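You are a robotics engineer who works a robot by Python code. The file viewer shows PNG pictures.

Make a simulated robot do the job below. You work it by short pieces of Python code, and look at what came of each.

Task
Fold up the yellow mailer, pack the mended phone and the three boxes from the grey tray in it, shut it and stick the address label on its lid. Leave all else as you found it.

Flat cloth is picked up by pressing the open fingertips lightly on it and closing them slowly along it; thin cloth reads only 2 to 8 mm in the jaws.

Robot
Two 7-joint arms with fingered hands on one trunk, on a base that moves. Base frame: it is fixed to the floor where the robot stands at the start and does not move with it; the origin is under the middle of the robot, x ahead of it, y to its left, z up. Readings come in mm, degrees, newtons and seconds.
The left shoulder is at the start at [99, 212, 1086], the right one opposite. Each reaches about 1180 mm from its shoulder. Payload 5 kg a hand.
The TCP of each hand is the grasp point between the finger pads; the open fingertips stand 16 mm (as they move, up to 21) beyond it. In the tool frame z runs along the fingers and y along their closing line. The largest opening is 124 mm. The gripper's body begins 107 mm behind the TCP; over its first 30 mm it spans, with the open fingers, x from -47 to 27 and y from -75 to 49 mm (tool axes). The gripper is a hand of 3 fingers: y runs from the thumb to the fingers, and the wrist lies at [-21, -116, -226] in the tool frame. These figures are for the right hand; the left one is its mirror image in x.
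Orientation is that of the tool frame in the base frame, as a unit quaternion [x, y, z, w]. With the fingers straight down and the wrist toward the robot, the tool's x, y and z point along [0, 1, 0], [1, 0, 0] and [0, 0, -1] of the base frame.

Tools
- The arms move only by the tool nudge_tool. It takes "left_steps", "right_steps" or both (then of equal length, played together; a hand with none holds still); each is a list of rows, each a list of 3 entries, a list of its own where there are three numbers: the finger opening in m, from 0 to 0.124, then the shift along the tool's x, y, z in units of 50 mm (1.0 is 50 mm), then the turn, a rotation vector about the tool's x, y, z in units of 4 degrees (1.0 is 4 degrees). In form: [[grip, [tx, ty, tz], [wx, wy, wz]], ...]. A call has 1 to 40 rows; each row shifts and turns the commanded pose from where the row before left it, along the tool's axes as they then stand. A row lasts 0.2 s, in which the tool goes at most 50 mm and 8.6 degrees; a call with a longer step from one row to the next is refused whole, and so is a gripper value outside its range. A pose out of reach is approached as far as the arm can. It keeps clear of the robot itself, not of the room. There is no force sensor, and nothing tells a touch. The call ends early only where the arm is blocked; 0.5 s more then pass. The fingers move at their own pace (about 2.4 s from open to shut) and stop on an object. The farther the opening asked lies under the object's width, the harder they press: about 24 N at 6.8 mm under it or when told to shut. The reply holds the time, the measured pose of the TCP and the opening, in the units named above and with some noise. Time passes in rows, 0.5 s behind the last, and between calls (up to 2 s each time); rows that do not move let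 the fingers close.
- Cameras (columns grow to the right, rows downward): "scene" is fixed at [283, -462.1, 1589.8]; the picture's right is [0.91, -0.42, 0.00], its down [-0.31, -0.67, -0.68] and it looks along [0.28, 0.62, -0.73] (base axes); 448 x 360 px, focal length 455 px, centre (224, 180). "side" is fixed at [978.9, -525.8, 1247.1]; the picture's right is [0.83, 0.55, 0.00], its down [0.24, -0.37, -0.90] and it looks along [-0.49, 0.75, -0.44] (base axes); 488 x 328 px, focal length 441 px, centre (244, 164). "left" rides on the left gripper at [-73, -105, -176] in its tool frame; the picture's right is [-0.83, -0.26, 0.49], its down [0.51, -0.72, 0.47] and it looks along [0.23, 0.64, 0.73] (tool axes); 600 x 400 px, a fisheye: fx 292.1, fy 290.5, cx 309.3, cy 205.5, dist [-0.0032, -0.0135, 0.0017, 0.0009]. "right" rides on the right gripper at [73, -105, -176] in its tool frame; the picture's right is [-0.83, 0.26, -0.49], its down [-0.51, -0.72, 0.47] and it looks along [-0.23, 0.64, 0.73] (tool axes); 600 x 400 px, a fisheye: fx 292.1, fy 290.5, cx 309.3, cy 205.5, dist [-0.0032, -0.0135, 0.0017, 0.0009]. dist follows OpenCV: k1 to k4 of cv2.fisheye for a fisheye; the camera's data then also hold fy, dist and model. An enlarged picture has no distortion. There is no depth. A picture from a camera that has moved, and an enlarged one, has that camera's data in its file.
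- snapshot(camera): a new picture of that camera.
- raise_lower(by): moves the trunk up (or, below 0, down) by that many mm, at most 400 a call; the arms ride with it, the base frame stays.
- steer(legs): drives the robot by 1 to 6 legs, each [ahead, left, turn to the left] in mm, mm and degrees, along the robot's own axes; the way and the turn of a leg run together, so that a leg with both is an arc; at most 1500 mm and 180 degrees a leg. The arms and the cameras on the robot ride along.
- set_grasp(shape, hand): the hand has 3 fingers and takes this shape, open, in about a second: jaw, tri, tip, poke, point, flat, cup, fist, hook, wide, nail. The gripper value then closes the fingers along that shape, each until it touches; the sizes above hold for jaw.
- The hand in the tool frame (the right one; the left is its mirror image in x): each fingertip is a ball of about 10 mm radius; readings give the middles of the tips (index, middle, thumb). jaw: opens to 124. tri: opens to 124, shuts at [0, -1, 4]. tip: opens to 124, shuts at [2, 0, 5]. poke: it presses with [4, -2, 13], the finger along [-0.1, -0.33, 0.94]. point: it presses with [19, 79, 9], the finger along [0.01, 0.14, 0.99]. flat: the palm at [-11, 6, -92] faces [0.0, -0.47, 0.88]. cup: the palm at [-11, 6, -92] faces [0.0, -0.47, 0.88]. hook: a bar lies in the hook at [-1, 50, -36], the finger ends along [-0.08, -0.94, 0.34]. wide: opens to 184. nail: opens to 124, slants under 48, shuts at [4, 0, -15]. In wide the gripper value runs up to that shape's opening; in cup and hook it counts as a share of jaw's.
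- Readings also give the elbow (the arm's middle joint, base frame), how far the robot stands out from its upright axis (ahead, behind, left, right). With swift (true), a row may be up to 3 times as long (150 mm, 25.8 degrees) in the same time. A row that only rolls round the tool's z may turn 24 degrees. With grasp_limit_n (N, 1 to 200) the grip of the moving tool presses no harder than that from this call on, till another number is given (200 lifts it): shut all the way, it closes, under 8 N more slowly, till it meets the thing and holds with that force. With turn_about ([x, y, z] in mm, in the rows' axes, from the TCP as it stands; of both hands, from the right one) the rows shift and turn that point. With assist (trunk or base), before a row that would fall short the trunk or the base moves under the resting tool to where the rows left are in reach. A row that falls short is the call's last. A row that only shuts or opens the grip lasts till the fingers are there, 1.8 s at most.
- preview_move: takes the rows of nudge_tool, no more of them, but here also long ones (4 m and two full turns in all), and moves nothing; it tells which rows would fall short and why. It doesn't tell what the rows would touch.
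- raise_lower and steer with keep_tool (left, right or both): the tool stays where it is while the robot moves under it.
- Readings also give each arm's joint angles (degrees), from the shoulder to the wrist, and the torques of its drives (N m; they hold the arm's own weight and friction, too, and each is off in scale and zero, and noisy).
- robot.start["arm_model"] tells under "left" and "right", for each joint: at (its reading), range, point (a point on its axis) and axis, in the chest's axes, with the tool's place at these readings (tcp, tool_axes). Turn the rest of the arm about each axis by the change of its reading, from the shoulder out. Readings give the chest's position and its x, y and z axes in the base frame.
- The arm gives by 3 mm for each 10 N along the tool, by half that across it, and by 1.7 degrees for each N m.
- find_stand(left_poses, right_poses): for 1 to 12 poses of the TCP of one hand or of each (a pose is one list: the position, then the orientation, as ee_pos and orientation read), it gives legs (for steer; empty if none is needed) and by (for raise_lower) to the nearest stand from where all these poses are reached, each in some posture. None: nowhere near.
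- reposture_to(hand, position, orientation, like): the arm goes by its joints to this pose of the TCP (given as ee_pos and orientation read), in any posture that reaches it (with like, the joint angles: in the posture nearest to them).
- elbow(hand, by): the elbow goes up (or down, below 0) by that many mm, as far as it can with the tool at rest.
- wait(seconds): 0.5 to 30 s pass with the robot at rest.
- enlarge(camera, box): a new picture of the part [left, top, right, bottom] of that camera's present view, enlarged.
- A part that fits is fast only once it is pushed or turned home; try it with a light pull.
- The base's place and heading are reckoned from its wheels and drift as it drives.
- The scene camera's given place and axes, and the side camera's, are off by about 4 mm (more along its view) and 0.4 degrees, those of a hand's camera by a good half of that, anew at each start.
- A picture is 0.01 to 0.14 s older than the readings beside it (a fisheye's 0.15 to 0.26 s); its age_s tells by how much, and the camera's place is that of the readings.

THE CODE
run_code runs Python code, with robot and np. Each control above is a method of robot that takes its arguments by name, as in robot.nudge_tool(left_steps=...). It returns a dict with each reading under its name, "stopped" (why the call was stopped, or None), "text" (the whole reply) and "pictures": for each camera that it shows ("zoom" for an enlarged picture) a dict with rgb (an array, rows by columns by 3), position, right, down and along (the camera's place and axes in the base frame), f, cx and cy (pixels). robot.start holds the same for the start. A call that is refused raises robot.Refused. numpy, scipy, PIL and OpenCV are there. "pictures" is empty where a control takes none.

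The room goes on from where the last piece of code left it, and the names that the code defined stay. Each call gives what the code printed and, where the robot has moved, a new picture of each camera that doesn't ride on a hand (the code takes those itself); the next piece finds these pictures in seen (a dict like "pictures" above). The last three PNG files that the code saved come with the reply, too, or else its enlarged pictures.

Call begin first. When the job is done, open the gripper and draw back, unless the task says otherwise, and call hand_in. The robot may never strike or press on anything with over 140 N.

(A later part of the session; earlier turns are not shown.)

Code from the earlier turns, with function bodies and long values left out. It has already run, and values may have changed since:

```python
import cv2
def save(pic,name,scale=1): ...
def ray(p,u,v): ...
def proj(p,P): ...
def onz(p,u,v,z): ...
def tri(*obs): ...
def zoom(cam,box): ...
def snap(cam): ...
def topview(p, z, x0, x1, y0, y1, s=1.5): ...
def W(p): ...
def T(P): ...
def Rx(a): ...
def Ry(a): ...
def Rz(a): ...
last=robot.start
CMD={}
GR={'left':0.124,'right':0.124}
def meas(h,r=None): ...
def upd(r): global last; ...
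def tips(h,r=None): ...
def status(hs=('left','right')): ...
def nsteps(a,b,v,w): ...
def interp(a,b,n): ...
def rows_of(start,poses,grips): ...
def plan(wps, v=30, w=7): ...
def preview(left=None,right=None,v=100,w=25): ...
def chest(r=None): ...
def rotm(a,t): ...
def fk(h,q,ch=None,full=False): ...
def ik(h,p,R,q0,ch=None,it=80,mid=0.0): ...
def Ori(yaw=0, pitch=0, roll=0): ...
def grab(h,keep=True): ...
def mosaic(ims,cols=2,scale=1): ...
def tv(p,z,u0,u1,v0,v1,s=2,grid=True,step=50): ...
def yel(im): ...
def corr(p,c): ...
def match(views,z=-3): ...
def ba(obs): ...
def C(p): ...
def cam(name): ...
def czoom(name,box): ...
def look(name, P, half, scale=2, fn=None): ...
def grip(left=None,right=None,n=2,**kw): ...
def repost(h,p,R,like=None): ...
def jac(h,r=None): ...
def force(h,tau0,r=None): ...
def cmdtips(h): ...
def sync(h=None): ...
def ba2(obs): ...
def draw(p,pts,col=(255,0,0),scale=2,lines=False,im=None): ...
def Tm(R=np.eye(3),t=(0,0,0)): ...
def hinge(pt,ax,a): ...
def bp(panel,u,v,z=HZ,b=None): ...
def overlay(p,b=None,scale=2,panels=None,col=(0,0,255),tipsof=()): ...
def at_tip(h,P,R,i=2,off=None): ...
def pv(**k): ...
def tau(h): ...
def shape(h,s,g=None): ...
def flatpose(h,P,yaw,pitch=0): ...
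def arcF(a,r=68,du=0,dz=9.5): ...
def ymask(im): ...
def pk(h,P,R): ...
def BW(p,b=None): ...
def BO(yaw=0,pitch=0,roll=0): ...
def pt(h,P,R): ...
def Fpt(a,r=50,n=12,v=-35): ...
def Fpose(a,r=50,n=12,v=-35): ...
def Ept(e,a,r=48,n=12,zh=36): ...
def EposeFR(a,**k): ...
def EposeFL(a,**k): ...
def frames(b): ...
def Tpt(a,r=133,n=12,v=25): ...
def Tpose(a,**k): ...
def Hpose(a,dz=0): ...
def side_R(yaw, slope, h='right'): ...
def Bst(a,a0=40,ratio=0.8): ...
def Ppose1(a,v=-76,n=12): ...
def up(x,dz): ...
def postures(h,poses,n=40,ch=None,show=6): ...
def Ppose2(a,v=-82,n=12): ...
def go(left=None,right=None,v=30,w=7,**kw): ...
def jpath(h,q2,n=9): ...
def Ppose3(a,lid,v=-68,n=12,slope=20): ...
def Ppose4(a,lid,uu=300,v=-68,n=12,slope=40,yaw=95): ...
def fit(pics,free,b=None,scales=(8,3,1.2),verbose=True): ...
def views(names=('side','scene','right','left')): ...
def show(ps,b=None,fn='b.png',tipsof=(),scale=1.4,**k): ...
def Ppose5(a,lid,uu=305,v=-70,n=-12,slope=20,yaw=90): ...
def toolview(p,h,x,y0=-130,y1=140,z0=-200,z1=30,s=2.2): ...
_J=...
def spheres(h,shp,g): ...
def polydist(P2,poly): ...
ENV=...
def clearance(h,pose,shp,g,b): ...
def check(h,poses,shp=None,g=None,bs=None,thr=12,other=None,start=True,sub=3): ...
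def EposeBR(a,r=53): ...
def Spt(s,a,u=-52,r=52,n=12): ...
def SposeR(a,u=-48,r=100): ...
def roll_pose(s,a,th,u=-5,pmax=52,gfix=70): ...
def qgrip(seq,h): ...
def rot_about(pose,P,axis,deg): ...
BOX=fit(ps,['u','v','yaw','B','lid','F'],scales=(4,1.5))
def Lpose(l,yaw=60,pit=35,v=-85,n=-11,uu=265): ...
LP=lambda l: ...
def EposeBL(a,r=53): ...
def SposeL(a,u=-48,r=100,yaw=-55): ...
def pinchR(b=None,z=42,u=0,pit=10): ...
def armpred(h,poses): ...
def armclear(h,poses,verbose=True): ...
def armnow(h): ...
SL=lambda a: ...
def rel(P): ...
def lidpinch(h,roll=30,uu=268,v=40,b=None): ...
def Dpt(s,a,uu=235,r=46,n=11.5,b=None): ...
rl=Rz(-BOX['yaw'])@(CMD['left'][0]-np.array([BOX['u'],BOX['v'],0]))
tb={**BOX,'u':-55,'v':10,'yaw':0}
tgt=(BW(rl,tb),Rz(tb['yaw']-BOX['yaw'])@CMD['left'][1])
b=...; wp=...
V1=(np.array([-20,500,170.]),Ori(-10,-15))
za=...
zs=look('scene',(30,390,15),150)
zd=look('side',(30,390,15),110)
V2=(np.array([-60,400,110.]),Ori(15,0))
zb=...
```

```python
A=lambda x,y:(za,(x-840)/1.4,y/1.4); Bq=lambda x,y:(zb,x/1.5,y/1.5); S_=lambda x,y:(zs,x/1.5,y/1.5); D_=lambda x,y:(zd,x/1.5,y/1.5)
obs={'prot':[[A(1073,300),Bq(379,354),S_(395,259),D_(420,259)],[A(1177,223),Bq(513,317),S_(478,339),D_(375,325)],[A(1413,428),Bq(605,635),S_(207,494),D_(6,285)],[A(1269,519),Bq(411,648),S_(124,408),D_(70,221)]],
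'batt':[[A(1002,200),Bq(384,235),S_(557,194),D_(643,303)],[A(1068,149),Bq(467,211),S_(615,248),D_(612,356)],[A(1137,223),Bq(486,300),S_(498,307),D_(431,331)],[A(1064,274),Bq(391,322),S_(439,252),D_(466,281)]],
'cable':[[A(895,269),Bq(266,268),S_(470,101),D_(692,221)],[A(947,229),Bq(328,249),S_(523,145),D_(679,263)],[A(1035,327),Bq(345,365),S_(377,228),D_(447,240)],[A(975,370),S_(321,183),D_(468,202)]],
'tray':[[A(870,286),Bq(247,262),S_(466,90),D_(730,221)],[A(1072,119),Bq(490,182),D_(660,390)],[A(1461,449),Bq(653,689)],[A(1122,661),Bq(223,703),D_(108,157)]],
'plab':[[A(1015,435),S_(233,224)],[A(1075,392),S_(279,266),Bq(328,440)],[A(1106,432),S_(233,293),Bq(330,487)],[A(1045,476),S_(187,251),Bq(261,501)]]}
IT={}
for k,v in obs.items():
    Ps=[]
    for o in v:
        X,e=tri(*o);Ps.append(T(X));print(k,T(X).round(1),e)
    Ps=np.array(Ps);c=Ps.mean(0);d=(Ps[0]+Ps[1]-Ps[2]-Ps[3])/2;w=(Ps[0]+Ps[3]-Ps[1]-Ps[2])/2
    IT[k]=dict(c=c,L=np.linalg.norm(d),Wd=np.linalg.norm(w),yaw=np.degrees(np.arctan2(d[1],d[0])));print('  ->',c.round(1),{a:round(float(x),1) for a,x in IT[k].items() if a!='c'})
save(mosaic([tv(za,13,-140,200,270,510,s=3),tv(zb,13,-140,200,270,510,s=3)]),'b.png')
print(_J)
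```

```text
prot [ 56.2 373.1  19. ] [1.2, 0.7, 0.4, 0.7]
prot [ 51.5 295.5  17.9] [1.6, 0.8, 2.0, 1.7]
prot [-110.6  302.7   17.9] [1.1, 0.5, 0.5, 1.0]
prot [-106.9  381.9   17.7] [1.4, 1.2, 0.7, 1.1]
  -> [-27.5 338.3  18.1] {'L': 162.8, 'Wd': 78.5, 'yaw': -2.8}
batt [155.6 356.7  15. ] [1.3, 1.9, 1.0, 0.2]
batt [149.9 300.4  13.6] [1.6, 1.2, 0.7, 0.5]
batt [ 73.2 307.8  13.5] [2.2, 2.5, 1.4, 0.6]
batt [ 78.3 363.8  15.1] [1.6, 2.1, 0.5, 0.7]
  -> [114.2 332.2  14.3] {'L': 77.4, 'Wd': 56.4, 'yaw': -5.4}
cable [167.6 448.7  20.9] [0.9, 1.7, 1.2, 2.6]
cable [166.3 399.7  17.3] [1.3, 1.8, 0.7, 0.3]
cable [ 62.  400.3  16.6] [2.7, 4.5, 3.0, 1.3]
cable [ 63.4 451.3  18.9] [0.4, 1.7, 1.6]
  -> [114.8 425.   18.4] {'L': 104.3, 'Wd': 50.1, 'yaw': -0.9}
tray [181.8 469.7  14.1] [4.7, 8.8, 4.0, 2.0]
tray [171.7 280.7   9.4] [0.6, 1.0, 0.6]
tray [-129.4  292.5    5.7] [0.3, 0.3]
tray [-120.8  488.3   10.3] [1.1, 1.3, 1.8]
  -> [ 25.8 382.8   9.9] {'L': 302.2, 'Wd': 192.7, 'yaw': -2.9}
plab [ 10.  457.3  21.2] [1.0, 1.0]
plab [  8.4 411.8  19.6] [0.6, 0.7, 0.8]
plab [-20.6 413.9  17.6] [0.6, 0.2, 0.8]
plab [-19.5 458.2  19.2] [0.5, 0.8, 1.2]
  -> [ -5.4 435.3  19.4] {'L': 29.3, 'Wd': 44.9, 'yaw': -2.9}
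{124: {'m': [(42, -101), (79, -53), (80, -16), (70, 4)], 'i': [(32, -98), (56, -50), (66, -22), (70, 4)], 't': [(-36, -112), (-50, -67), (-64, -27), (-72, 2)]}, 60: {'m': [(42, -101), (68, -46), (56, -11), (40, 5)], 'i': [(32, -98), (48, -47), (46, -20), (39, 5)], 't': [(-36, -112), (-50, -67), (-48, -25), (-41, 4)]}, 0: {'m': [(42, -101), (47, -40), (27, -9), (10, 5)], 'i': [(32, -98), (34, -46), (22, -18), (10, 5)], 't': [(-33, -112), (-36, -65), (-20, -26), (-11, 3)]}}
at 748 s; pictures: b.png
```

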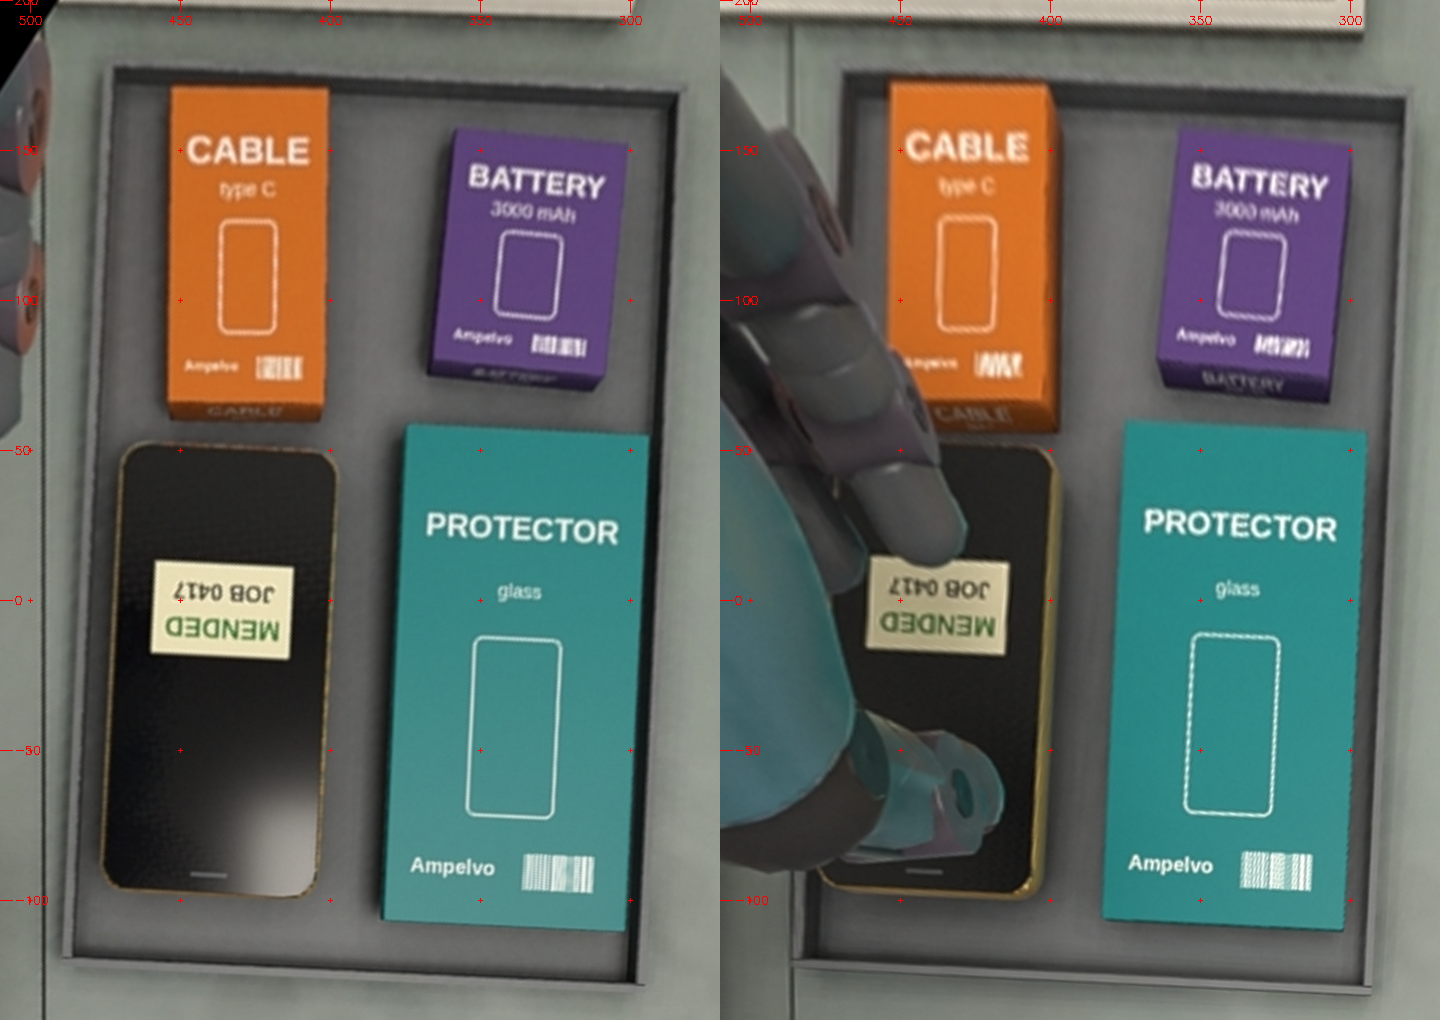

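```python
z1=look('side',(45,350,10),42)
V3=(np.array([-215,420,55.]),Ori(0,42))
wp=[(np.array([-150,400,110.]),Ori(5,20)),V3]
check('left',wp,thr=40); armclear('left',wp)
ok=pv(left=wp)
save(z1,'z1.png',2)
```

```text
left clearances <40: {}
left arm clearance (67, 'block', 1, 1) joint margin 8 end q [ 48.  87. -88. 130. -62. -63. 130.] elbow [-613.  715.  454.]
every row is in reach
at 748 s; pictures: scene, side, z1.png
```

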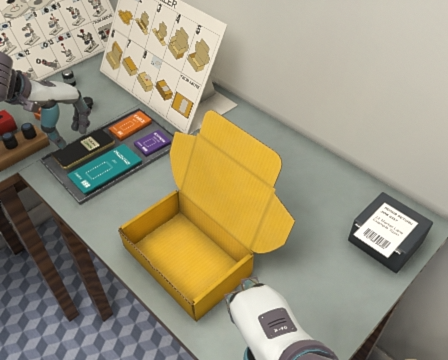

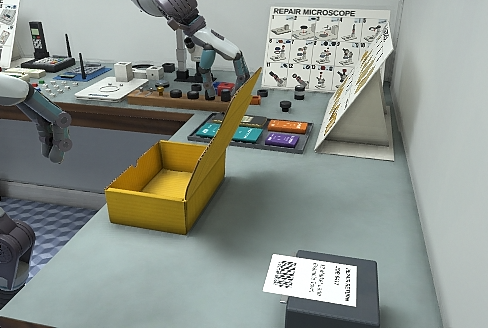

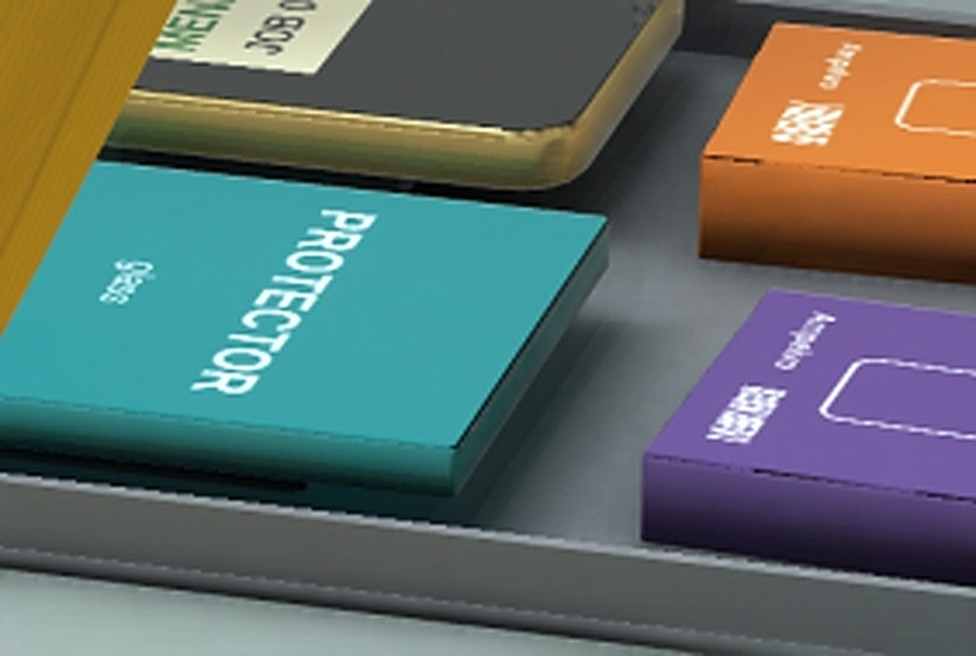

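```python
save(mosaic([tv(za,19,-140,200,270,510,s=3.4,step=25),tv(zb,19,-140,200,270,510,s=3.4,step=25)]),'b.png')
```

```text
at 748 s; pictures: b.png
```

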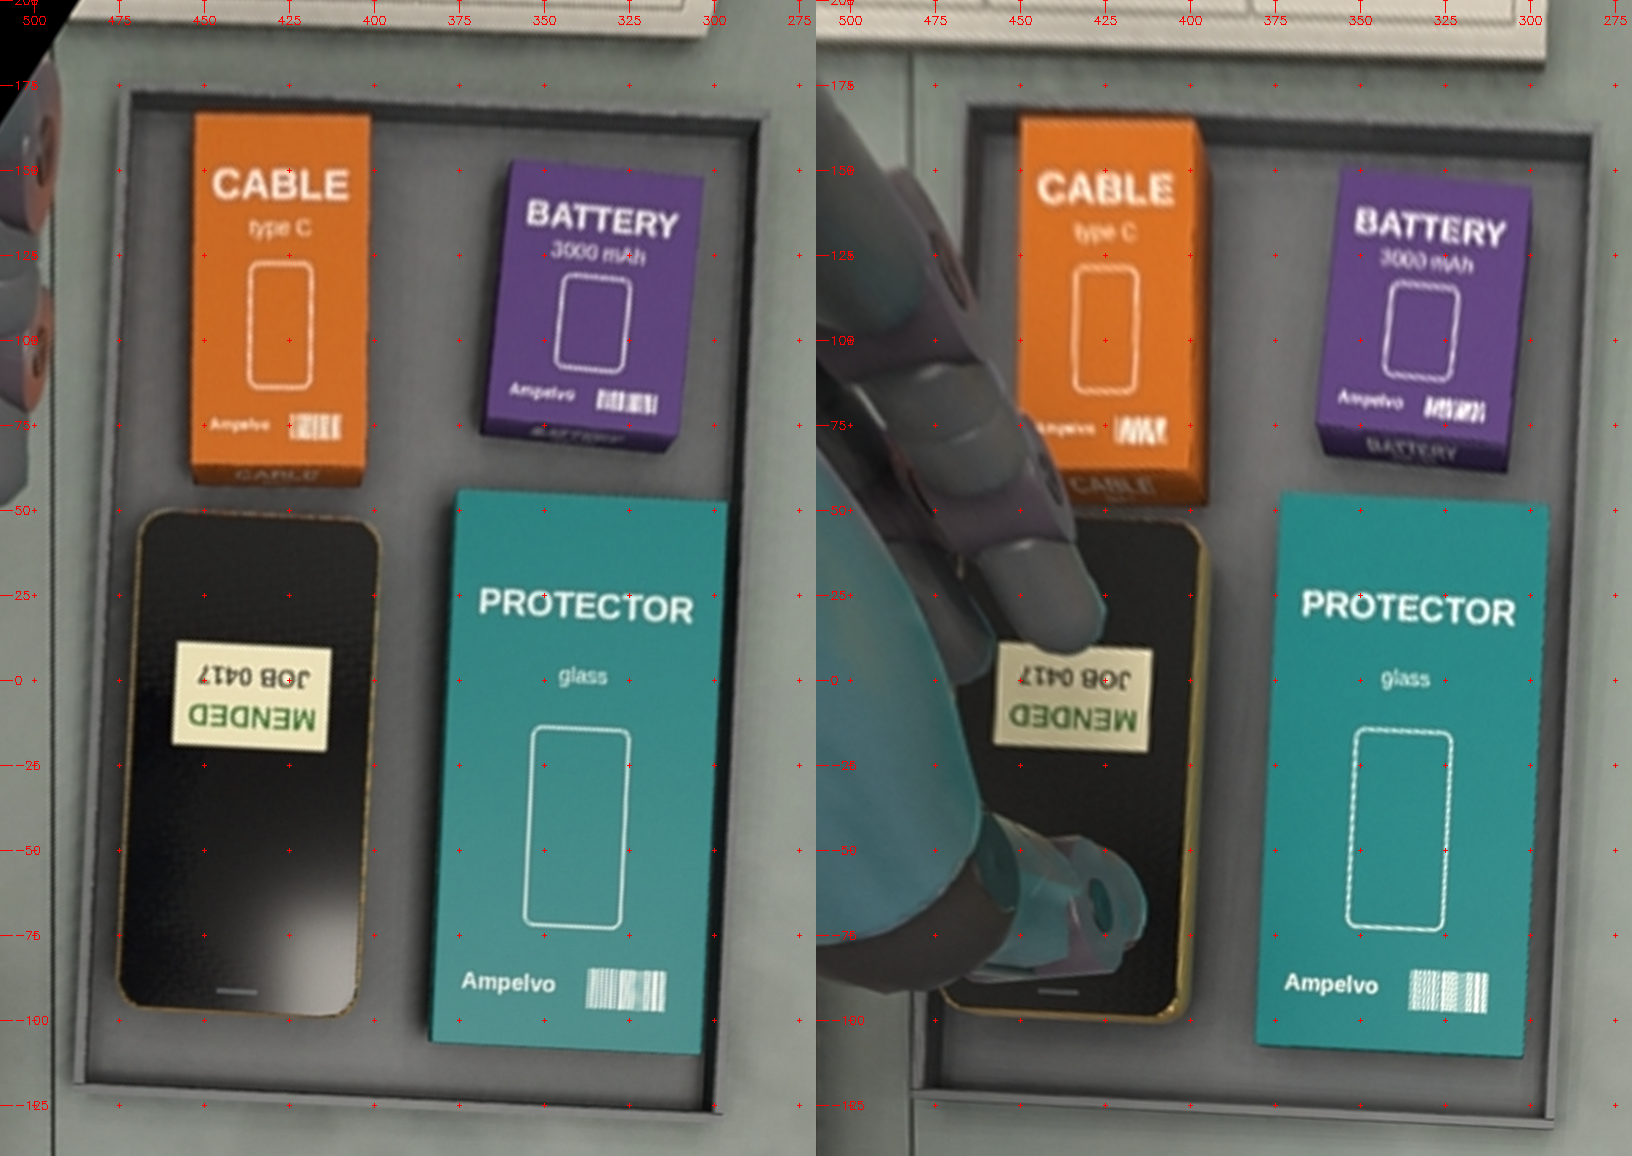

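```python
ENV['tray']=((-130,182),(280,490),(0,11))
Gc=(np.array([110,423.8,19.3]),Ori(-90.7,0))
wp=[(np.array([30,420,130.]),Ori(-45,0),0.057),(Gc[0]+[0,0,60],Gc[1],0.057),(Gc[0]+[0,0,22],Gc[1],0.057)]
check('left',wp,thr=30); armclear('left',wp+[Gc])
if pv(left=wp+[(Gc[0],Gc[1],0.057)]):
    go(left=wp[:2],v=25,w=6); go(left=wp[2:],v=12); robot.wait(seconds=0.5); r=grip(left=0.057,n=1)
    status(('left',)); print(tips('left').round(1)); armnow('left')
    z1=look('left',(110,426,20),70); z2=look('side',(110,426,25),55)
    save(mosaic([overlay(z1,scale=1.3,tipsof=('left',),panels=[]),overlay(z2,scale=1.8,tipsof=('left',),panels=[])]),'b.png')
```

```text
left clearances <30: {'table': (26.3, 'idxtip', 2), 'tray': (15.3, 'idxtip', 2)}
left arm clearance (94, 'card2', 1, 3) joint margin 26 end q [ 86.  42. -70.  49. 112. -78. -94.] elbow [-299.  537.  346.]
every row is in reach
left pos [111.48 423.41  38.5 ] err [ 1.48 -0.39 -2.8 ] rerr [-0.23  0.04  0.03] grip 56.9 jaw
   joints [86.1, 43.0, -68.0, 50.1, 111.0, -79.7, -92.8] elbow [-300.  540.  349.]
[[103.7 385.7  33.1]
 [126.9 385.6  33.6]
 [111.3 462.3  35.4]]
left arm now (94, 'card3', 1) [ 86.  43. -68.  50. 111. -80. -93.] elbow [-300.  543.  349.] wrist [135. 541. 263.]
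at 754 s; pictures: scene, side, b.png
```

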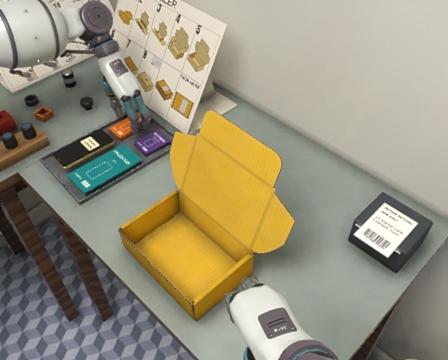

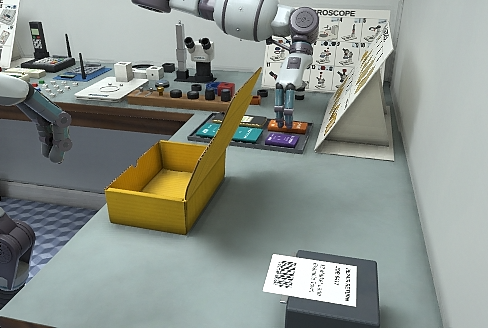

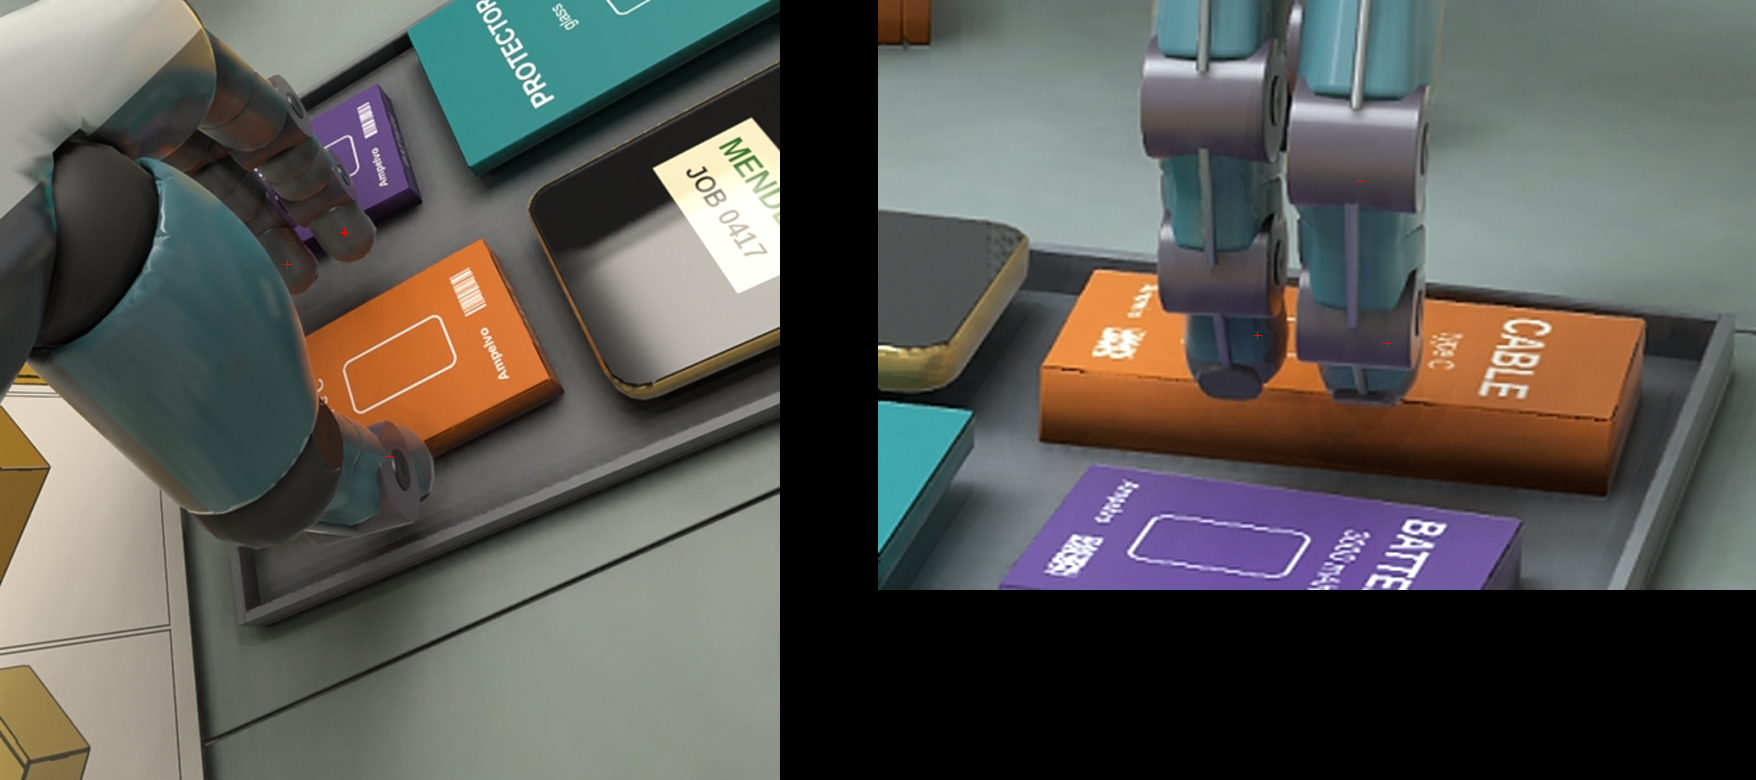

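```python
def onzb(p,x,y,z,s=1): return T(onz(p,x/s,y/s,W([0,0,z])[2])).round(1)
for x,y in [(483,240),(556,379),(430,443),(312,332)]: print(onzb(z1,x,y,19,1.3))
print('rim',onzb(z1,430,527,11,1.3),onzb(z1,700,430,11,1.3))
```

```text
[ 65.1 406.8  19. ]
[ 64.3 457.7  19. ]
[104.8 457.6  19. ]
[131.5 404.7  19. ]
rim [115.7 475.8  11. ] [ 38.8 482.8  11. ]
at 754 s; pictures: none, as the robot has not moved
```

```python
Gc=(np.array([109,429.6,22.0]),Ori(-90.7,0))
go(left=[(Gc[0]+[0,0,19],Gc[1])],v=4); go(left=[(Gc[0]+[0,0,10],Gc[1])],v=4); robot.wait(seconds=0.5); r=grip(left=0.057,n=1)
print(tips('left').round(1))
z1=look('left',(110,432,20),55); z2=look('side',(110,426,20),45); z3=look('scene',(110,430,20),55)
save(mosaic([overlay(z1,scale=1.3,tipsof=('left',),panels=[]),overlay(z2,scale=1.8,tipsof=('left',),panels=[]),overlay(z3,scale=1.8,tipsof=('left',),panels=[])]),'b.png')
```

```text
[[103.2 391.1  22.5]
 [126.4 391.   23. ]
 [110.8 467.7  24.8]]
at 757 s; pictures: scene, side, b.png
```

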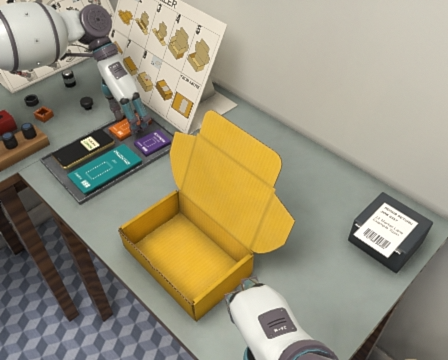

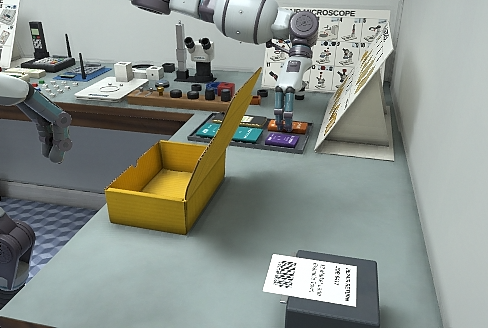

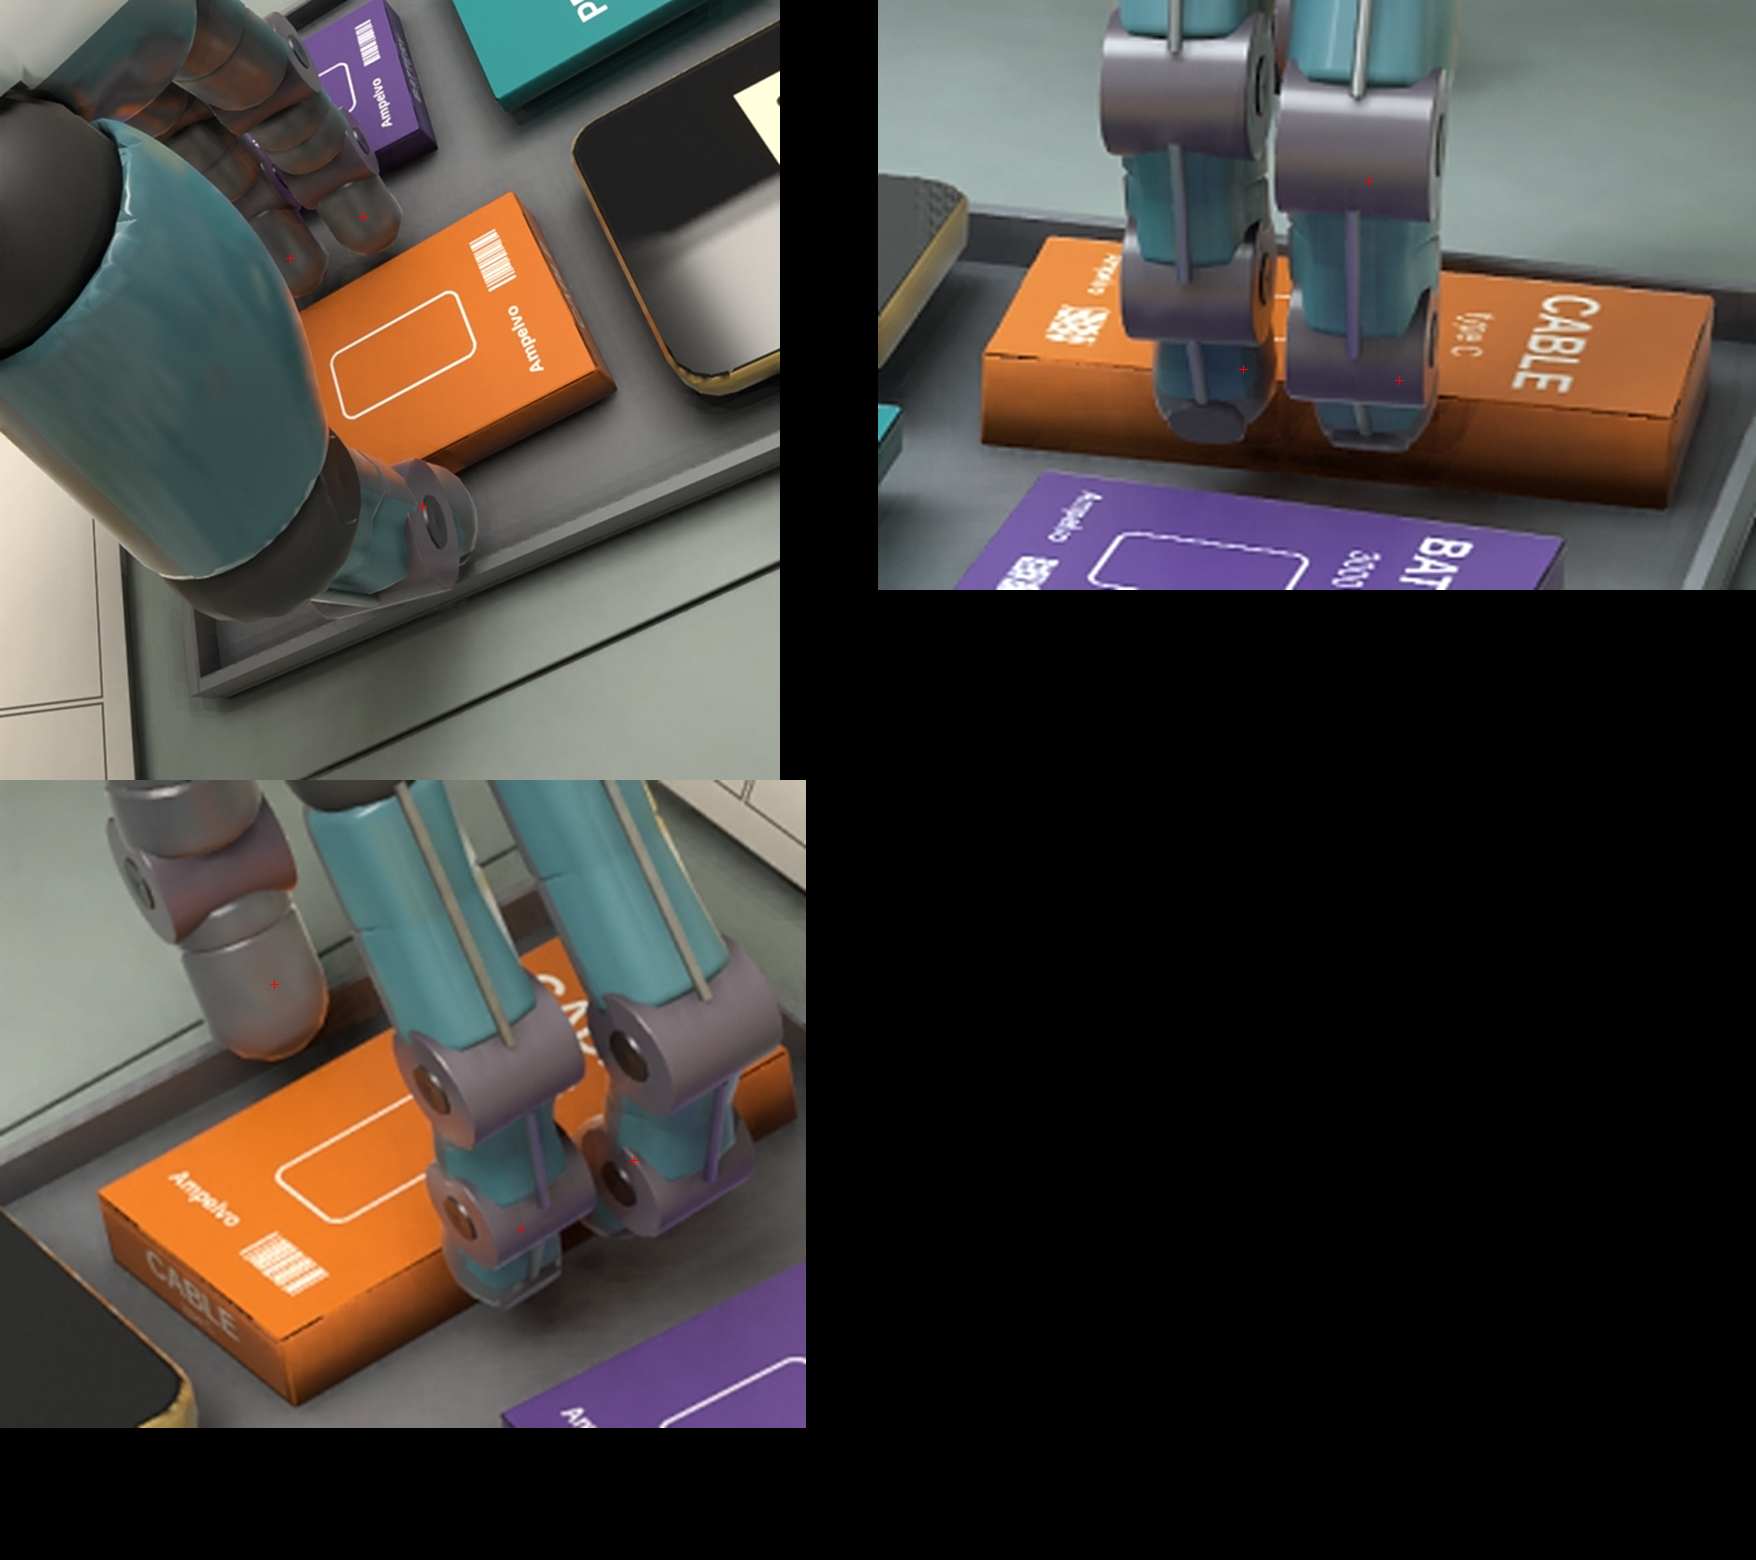

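```python
t0=tau('left')
go(left=[(Gc[0]+[0,0,2],Gc[1])],v=3); print(tips('left').round(1),force('left',t0).round(1)); status(('left',))
r=grip(left=0.035,n=5,grasp_limit_n=10); print(r['left_grip_width'],tips('left').round(1))
go(left=[(Gc[0]+[0,0,25],Gc[1])],v=6); print(last['left_grip_width'])
z1=look('left',(110,432,40),70); z2=look('side',(110,426,30),55)
save(mosaic([overlay(z1,scale=1.3,tipsof=('left',),panels=[]),overlay(z2,scale=1.8,panels=[])]),'b.png')
```

```text
[[103.1 390.9  15.5]
 [126.3 390.8  16. ]
 [110.7 467.5  17.8]] [ 0.6 -0.2  0.4]
left pos [110.82 428.65  20.9 ] err [ 1.82 -0.95 -3.1 ] rerr [-0.23  0.04  0.03] grip 56.9 jaw
   joints [85.0, 42.3, -67.5, 48.2, 110.8, -79.5, -94.5] elbow [-297.  538.  342.]
48.2 [[101.3 395.6  15.7]
 [126.4 394.7  16.9]
 [110.5 462.7  17.5]]
48.2
at 761 s; pictures: scene, side, b.png
```

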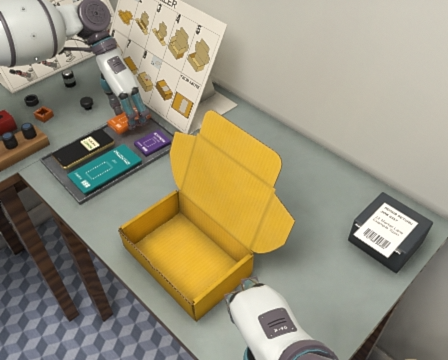

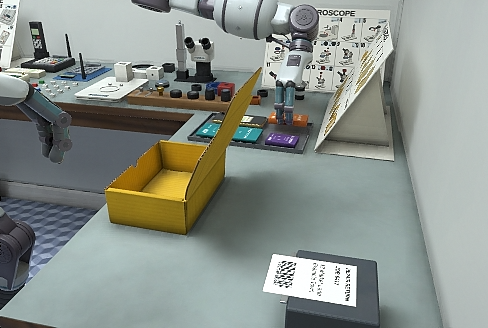

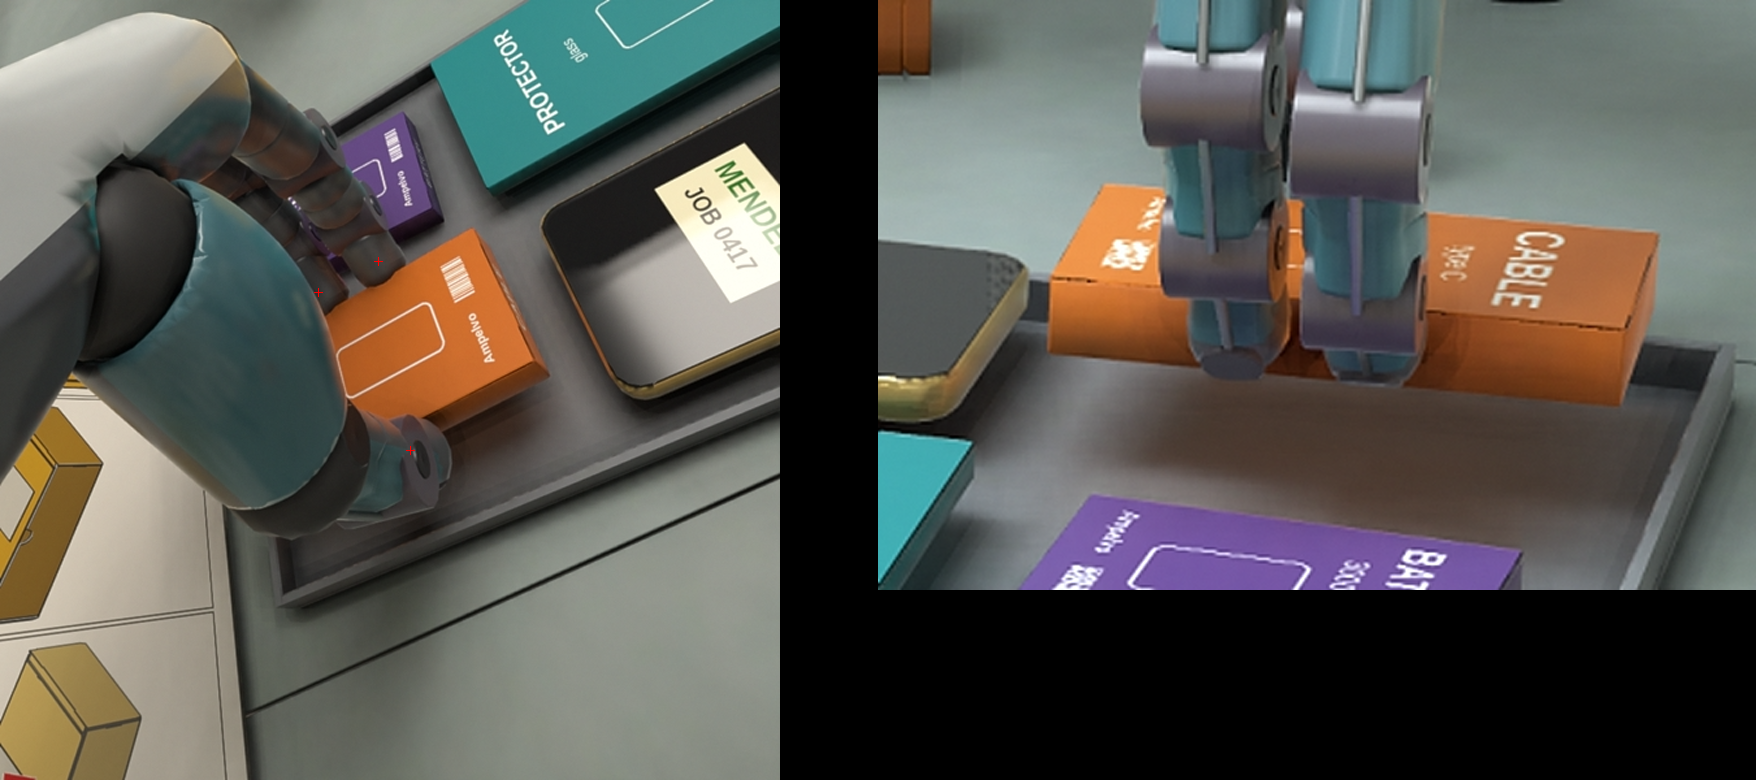

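```python
def touchdown(h,z0,z1,step=1.5,thr=2.0,verbose=True):
    p,R=CMD[h]
    go(**{h:[(np.r_[p[:2],z0],R)]},v=5); grip(**{h:GR[h]},n=1); e0=meas(h)[0][2]-CMD[h][0][2]; t0=tau(h); z=z0
    while z>z1:
        z-=step; go(**{h:[(np.r_[p[:2],z],R)]},v=3)
        f=force(h,t0); e=meas(h)[0][2]-z-e0
        if verbose: print(round(z,1),'meas',round(meas(h)[0][2],1),'de',round(e,1),'f',f.round(1))
        if f[2]>thr and e>0.5: return True
    return False
Pc=(np.array([-50,208,30.]),Ori(-15,0))
wp=[(Gc[0]+[-10,-10,55],Gc[1]),(np.array([0,300,75.]),Ori(-50,0)),(Pc[0]+[0,0,35],Pc[1]),Pc]
check('left',wp,thr=40); armclear('left',wp)
if pv(left=wp):
    go(left=wp[:3],v=20,w=4); go(left=wp[3:],v=10); status(('left',))
    touchdown('left',24,14)
```

```text
left clearances <40: {'tray': (36.0, 'idxtip', 0), 'table': (15.0, 'idxtip', 3)}
left arm clearance (100, 'card3', 1, 0) joint margin 25 end q [ 72.  56. -73. 117.  33. -59.  54.] elbow [-408.  618.  317.]
every row is in reach
left pos [-49.13 206.84  26.4 ] err [ 0.87 -1.16 -3.6 ] rerr [ 0.1   0.05 -0.36] grip 48.5 jaw
   joints [71.5, 55.8, -73.4, 116.5, 32.9, -58.8, 53.2] elbow [-407.  617.  319.]
22.5 meas 20.6 de 1.3 f [-1.1  0.3  0.2]
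21.0 meas 17.5 de -0.3 f [ 0.3 -0.4 -0.5]
19.5 meas 17.9 de 1.6 f [-1.7  0.9  3.7]
at 769 s; pictures: scene, side
```

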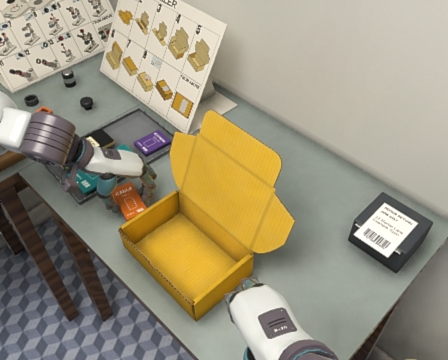

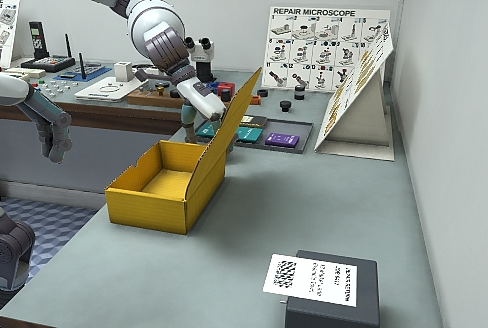

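```python
CABLE_POSE=CMD['left']
grip(left=0.062,n=3); go(left=[up(CABLE_POSE,50)],v=12)
F1=(np.array([-25,400,170.]),Ori(-3,0))
wp=[(np.array([-50,290,130.]),Ori(-10,0)),F1]
check('left',wp,thr=40); pv(left=wp); go(left=wp,v=25)
ims=[]
shape('left','tip',0.084); robot.wait(seconds=0.5); grip(left=0.084,n=1); print(last['left_fingertips'])
zt=look('side',F1[0]+[0,0,50],95); 
shape('left','wide',0.156); robot.wait(seconds=0.5); grip(left=0.156,n=1); print(last['left_fingertips'])
zw=look('side',F1[0]+[0,0,50],110)
def sidecut(p,h,y0=-140,y1=130,z0=-170,z1=30,s=3,x=0):
    pp,R=meas(h); ys=y0+(np.arange(int((y1-y0)*s))+.5)/s; zs=z0+(np.arange(int((z1-z0)*s))+.5)/s
    Z,Y=np.meshgrid(zs,ys,indexing='ij'); P=pp+np.stack([np.full_like(Y,x),Y,Z],-1)@R.T
    uv=proj(p,W(P)).astype(np.float32)-.5; im=np.ascontiguousarray(cv2.remap(p['rgb'],uv[...,0],uv[...,1],cv2.INTER_CUBIC))
    for y in range(-120,121,20):
        c=int((y-y0)*s);cv2.line(im,(c,0),(c,im.shape[0]),(255,0,0),1) if y%40==0 else None;cv2.putText(im,str(y),(c-10,12),0,0.4,(255,0,0),1)
    for z in range(-160,21,20):
        r=int((z-z0)*s);cv2.line(im,(0,r),(15,r),(255,0,0),1);cv2.putText(im,str(z),(16,r+4),0,0.4,(255,0,0),1)
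    return im
save(mosaic([sidecut(zt,'left'),sidecut(zw,'left')]),'b.png')
```

```text
left clearances <40: {}
every row is in reach
left tip 83.8 [[0.5, 50.9, 4.5], [13.0, -3.6, -57.3], [-0.2, -52.8, 3.7]]
[[0.5, 50.9, 4.5], [13.0, -3.6, -57.3], [-0.2, -52.8, 3.7]]
left wide 156.5 [[-8.0, 87.2, -6.6], [15.6, 86.6, -4.5], [0.3, -89.0, -7.2]]
[[-8.0, 87.2, -6.6], [15.6, 86.6, -4.5], [0.3, -89.0, -7.2]]
at 782 s; pictures: scene, side, b.png
```

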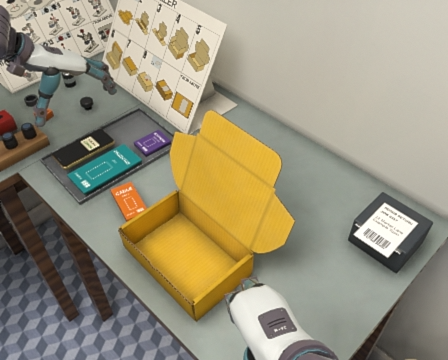

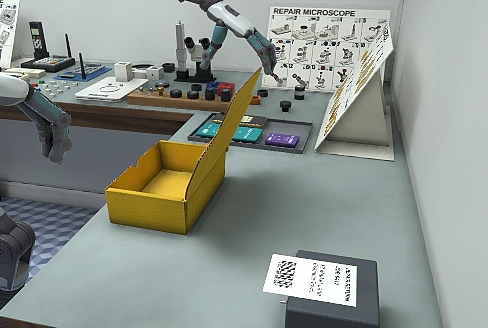

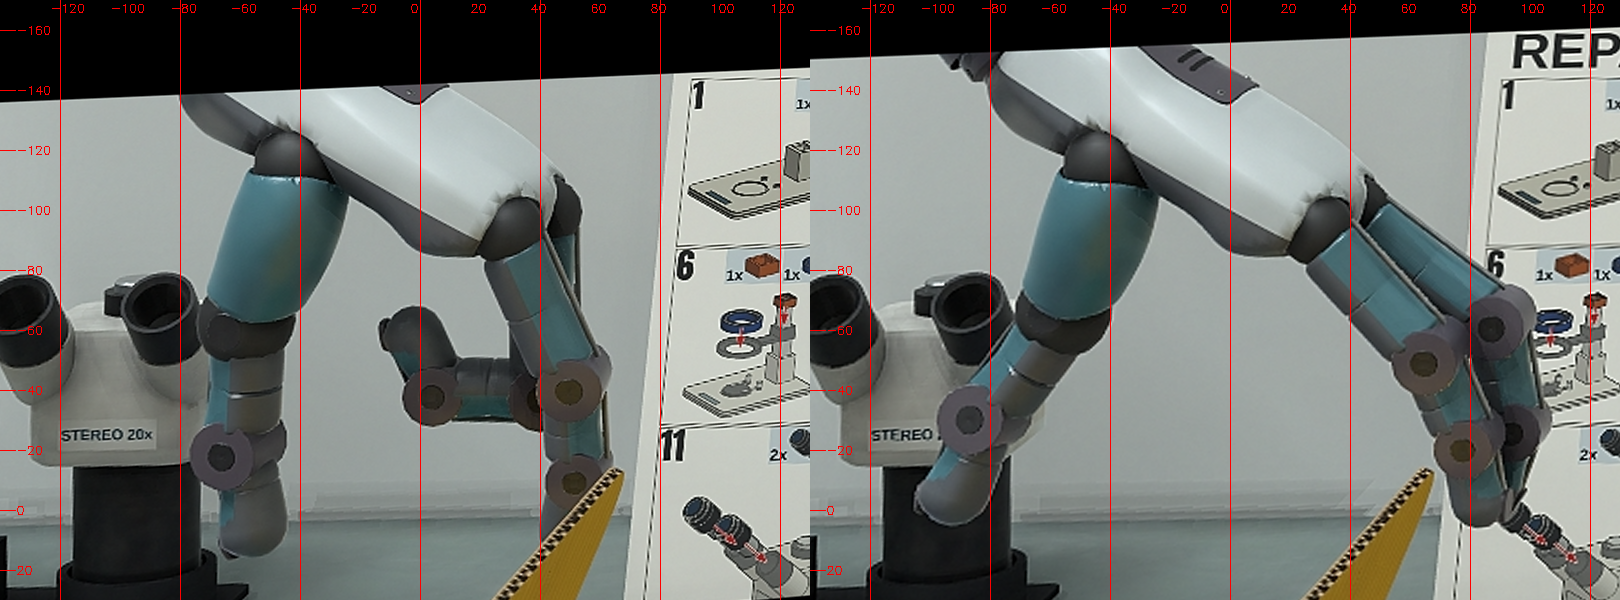

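```python
Gp=(np.array([-23.5,435.5,11.5]),Ori(-2.8,0))
wp=[(Gp[0]+[0,0,70],Gp[1],0.153),(Gp[0]+[0,0,20],Gp[1],0.153)]
armclear('left',wp+[Gp])
if pv(left=wp+[(Gp[0],Gp[1],0.153)]):
    go(left=wp[:1],v=25); go(left=wp[1:],v=10); robot.wait(seconds=0.5); grip(left=0.153,n=1); status(('left',)); print(tips('left').round(1)); armnow('left')
    pc=cam('left'); z1=look('left',(-25,425,20),105); z3=look('scene',(-25,437,25),85)
    save(mosaic([overlay(z1,scale=1.4,tipsof=('left',),panels=[]),overlay(z3,scale=1.9,tipsof=('left',),panels=[])]),'b.png')
    save(tv(z1,19,-140,100,370,500,s=4,step=25),'t.png')
```

```text
left arm clearance (133, 'block', 1, 2) joint margin 28 end q [ 68.  71. -70. 106.  41. -44.  49.] elbow [-495.  682.  381.]
every row is in reach
left pos [-21.42 435.57  27.5 ] err [ 2.08  0.07 -4.  ] rerr [-0.32  0.06 -0.52] grip 152.7 wide
   joints [70.4, 71.8, -71.0, 107.2, 43.6, -44.2, 47.8] elbow [-496.  688.  394.]
[[  64.7  422.3   32.8]
 [  65.5  446.5   31.3]
 [-108.8  440.    35.9]]
left arm now (148, 'block', 1) [ 70.  72. -71. 107.  44. -44.  48.] elbow [-495.  684.  391.] wrist [-136.  465.  253.]
at 786 s; pictures: scene, side, b.png, t.png
```

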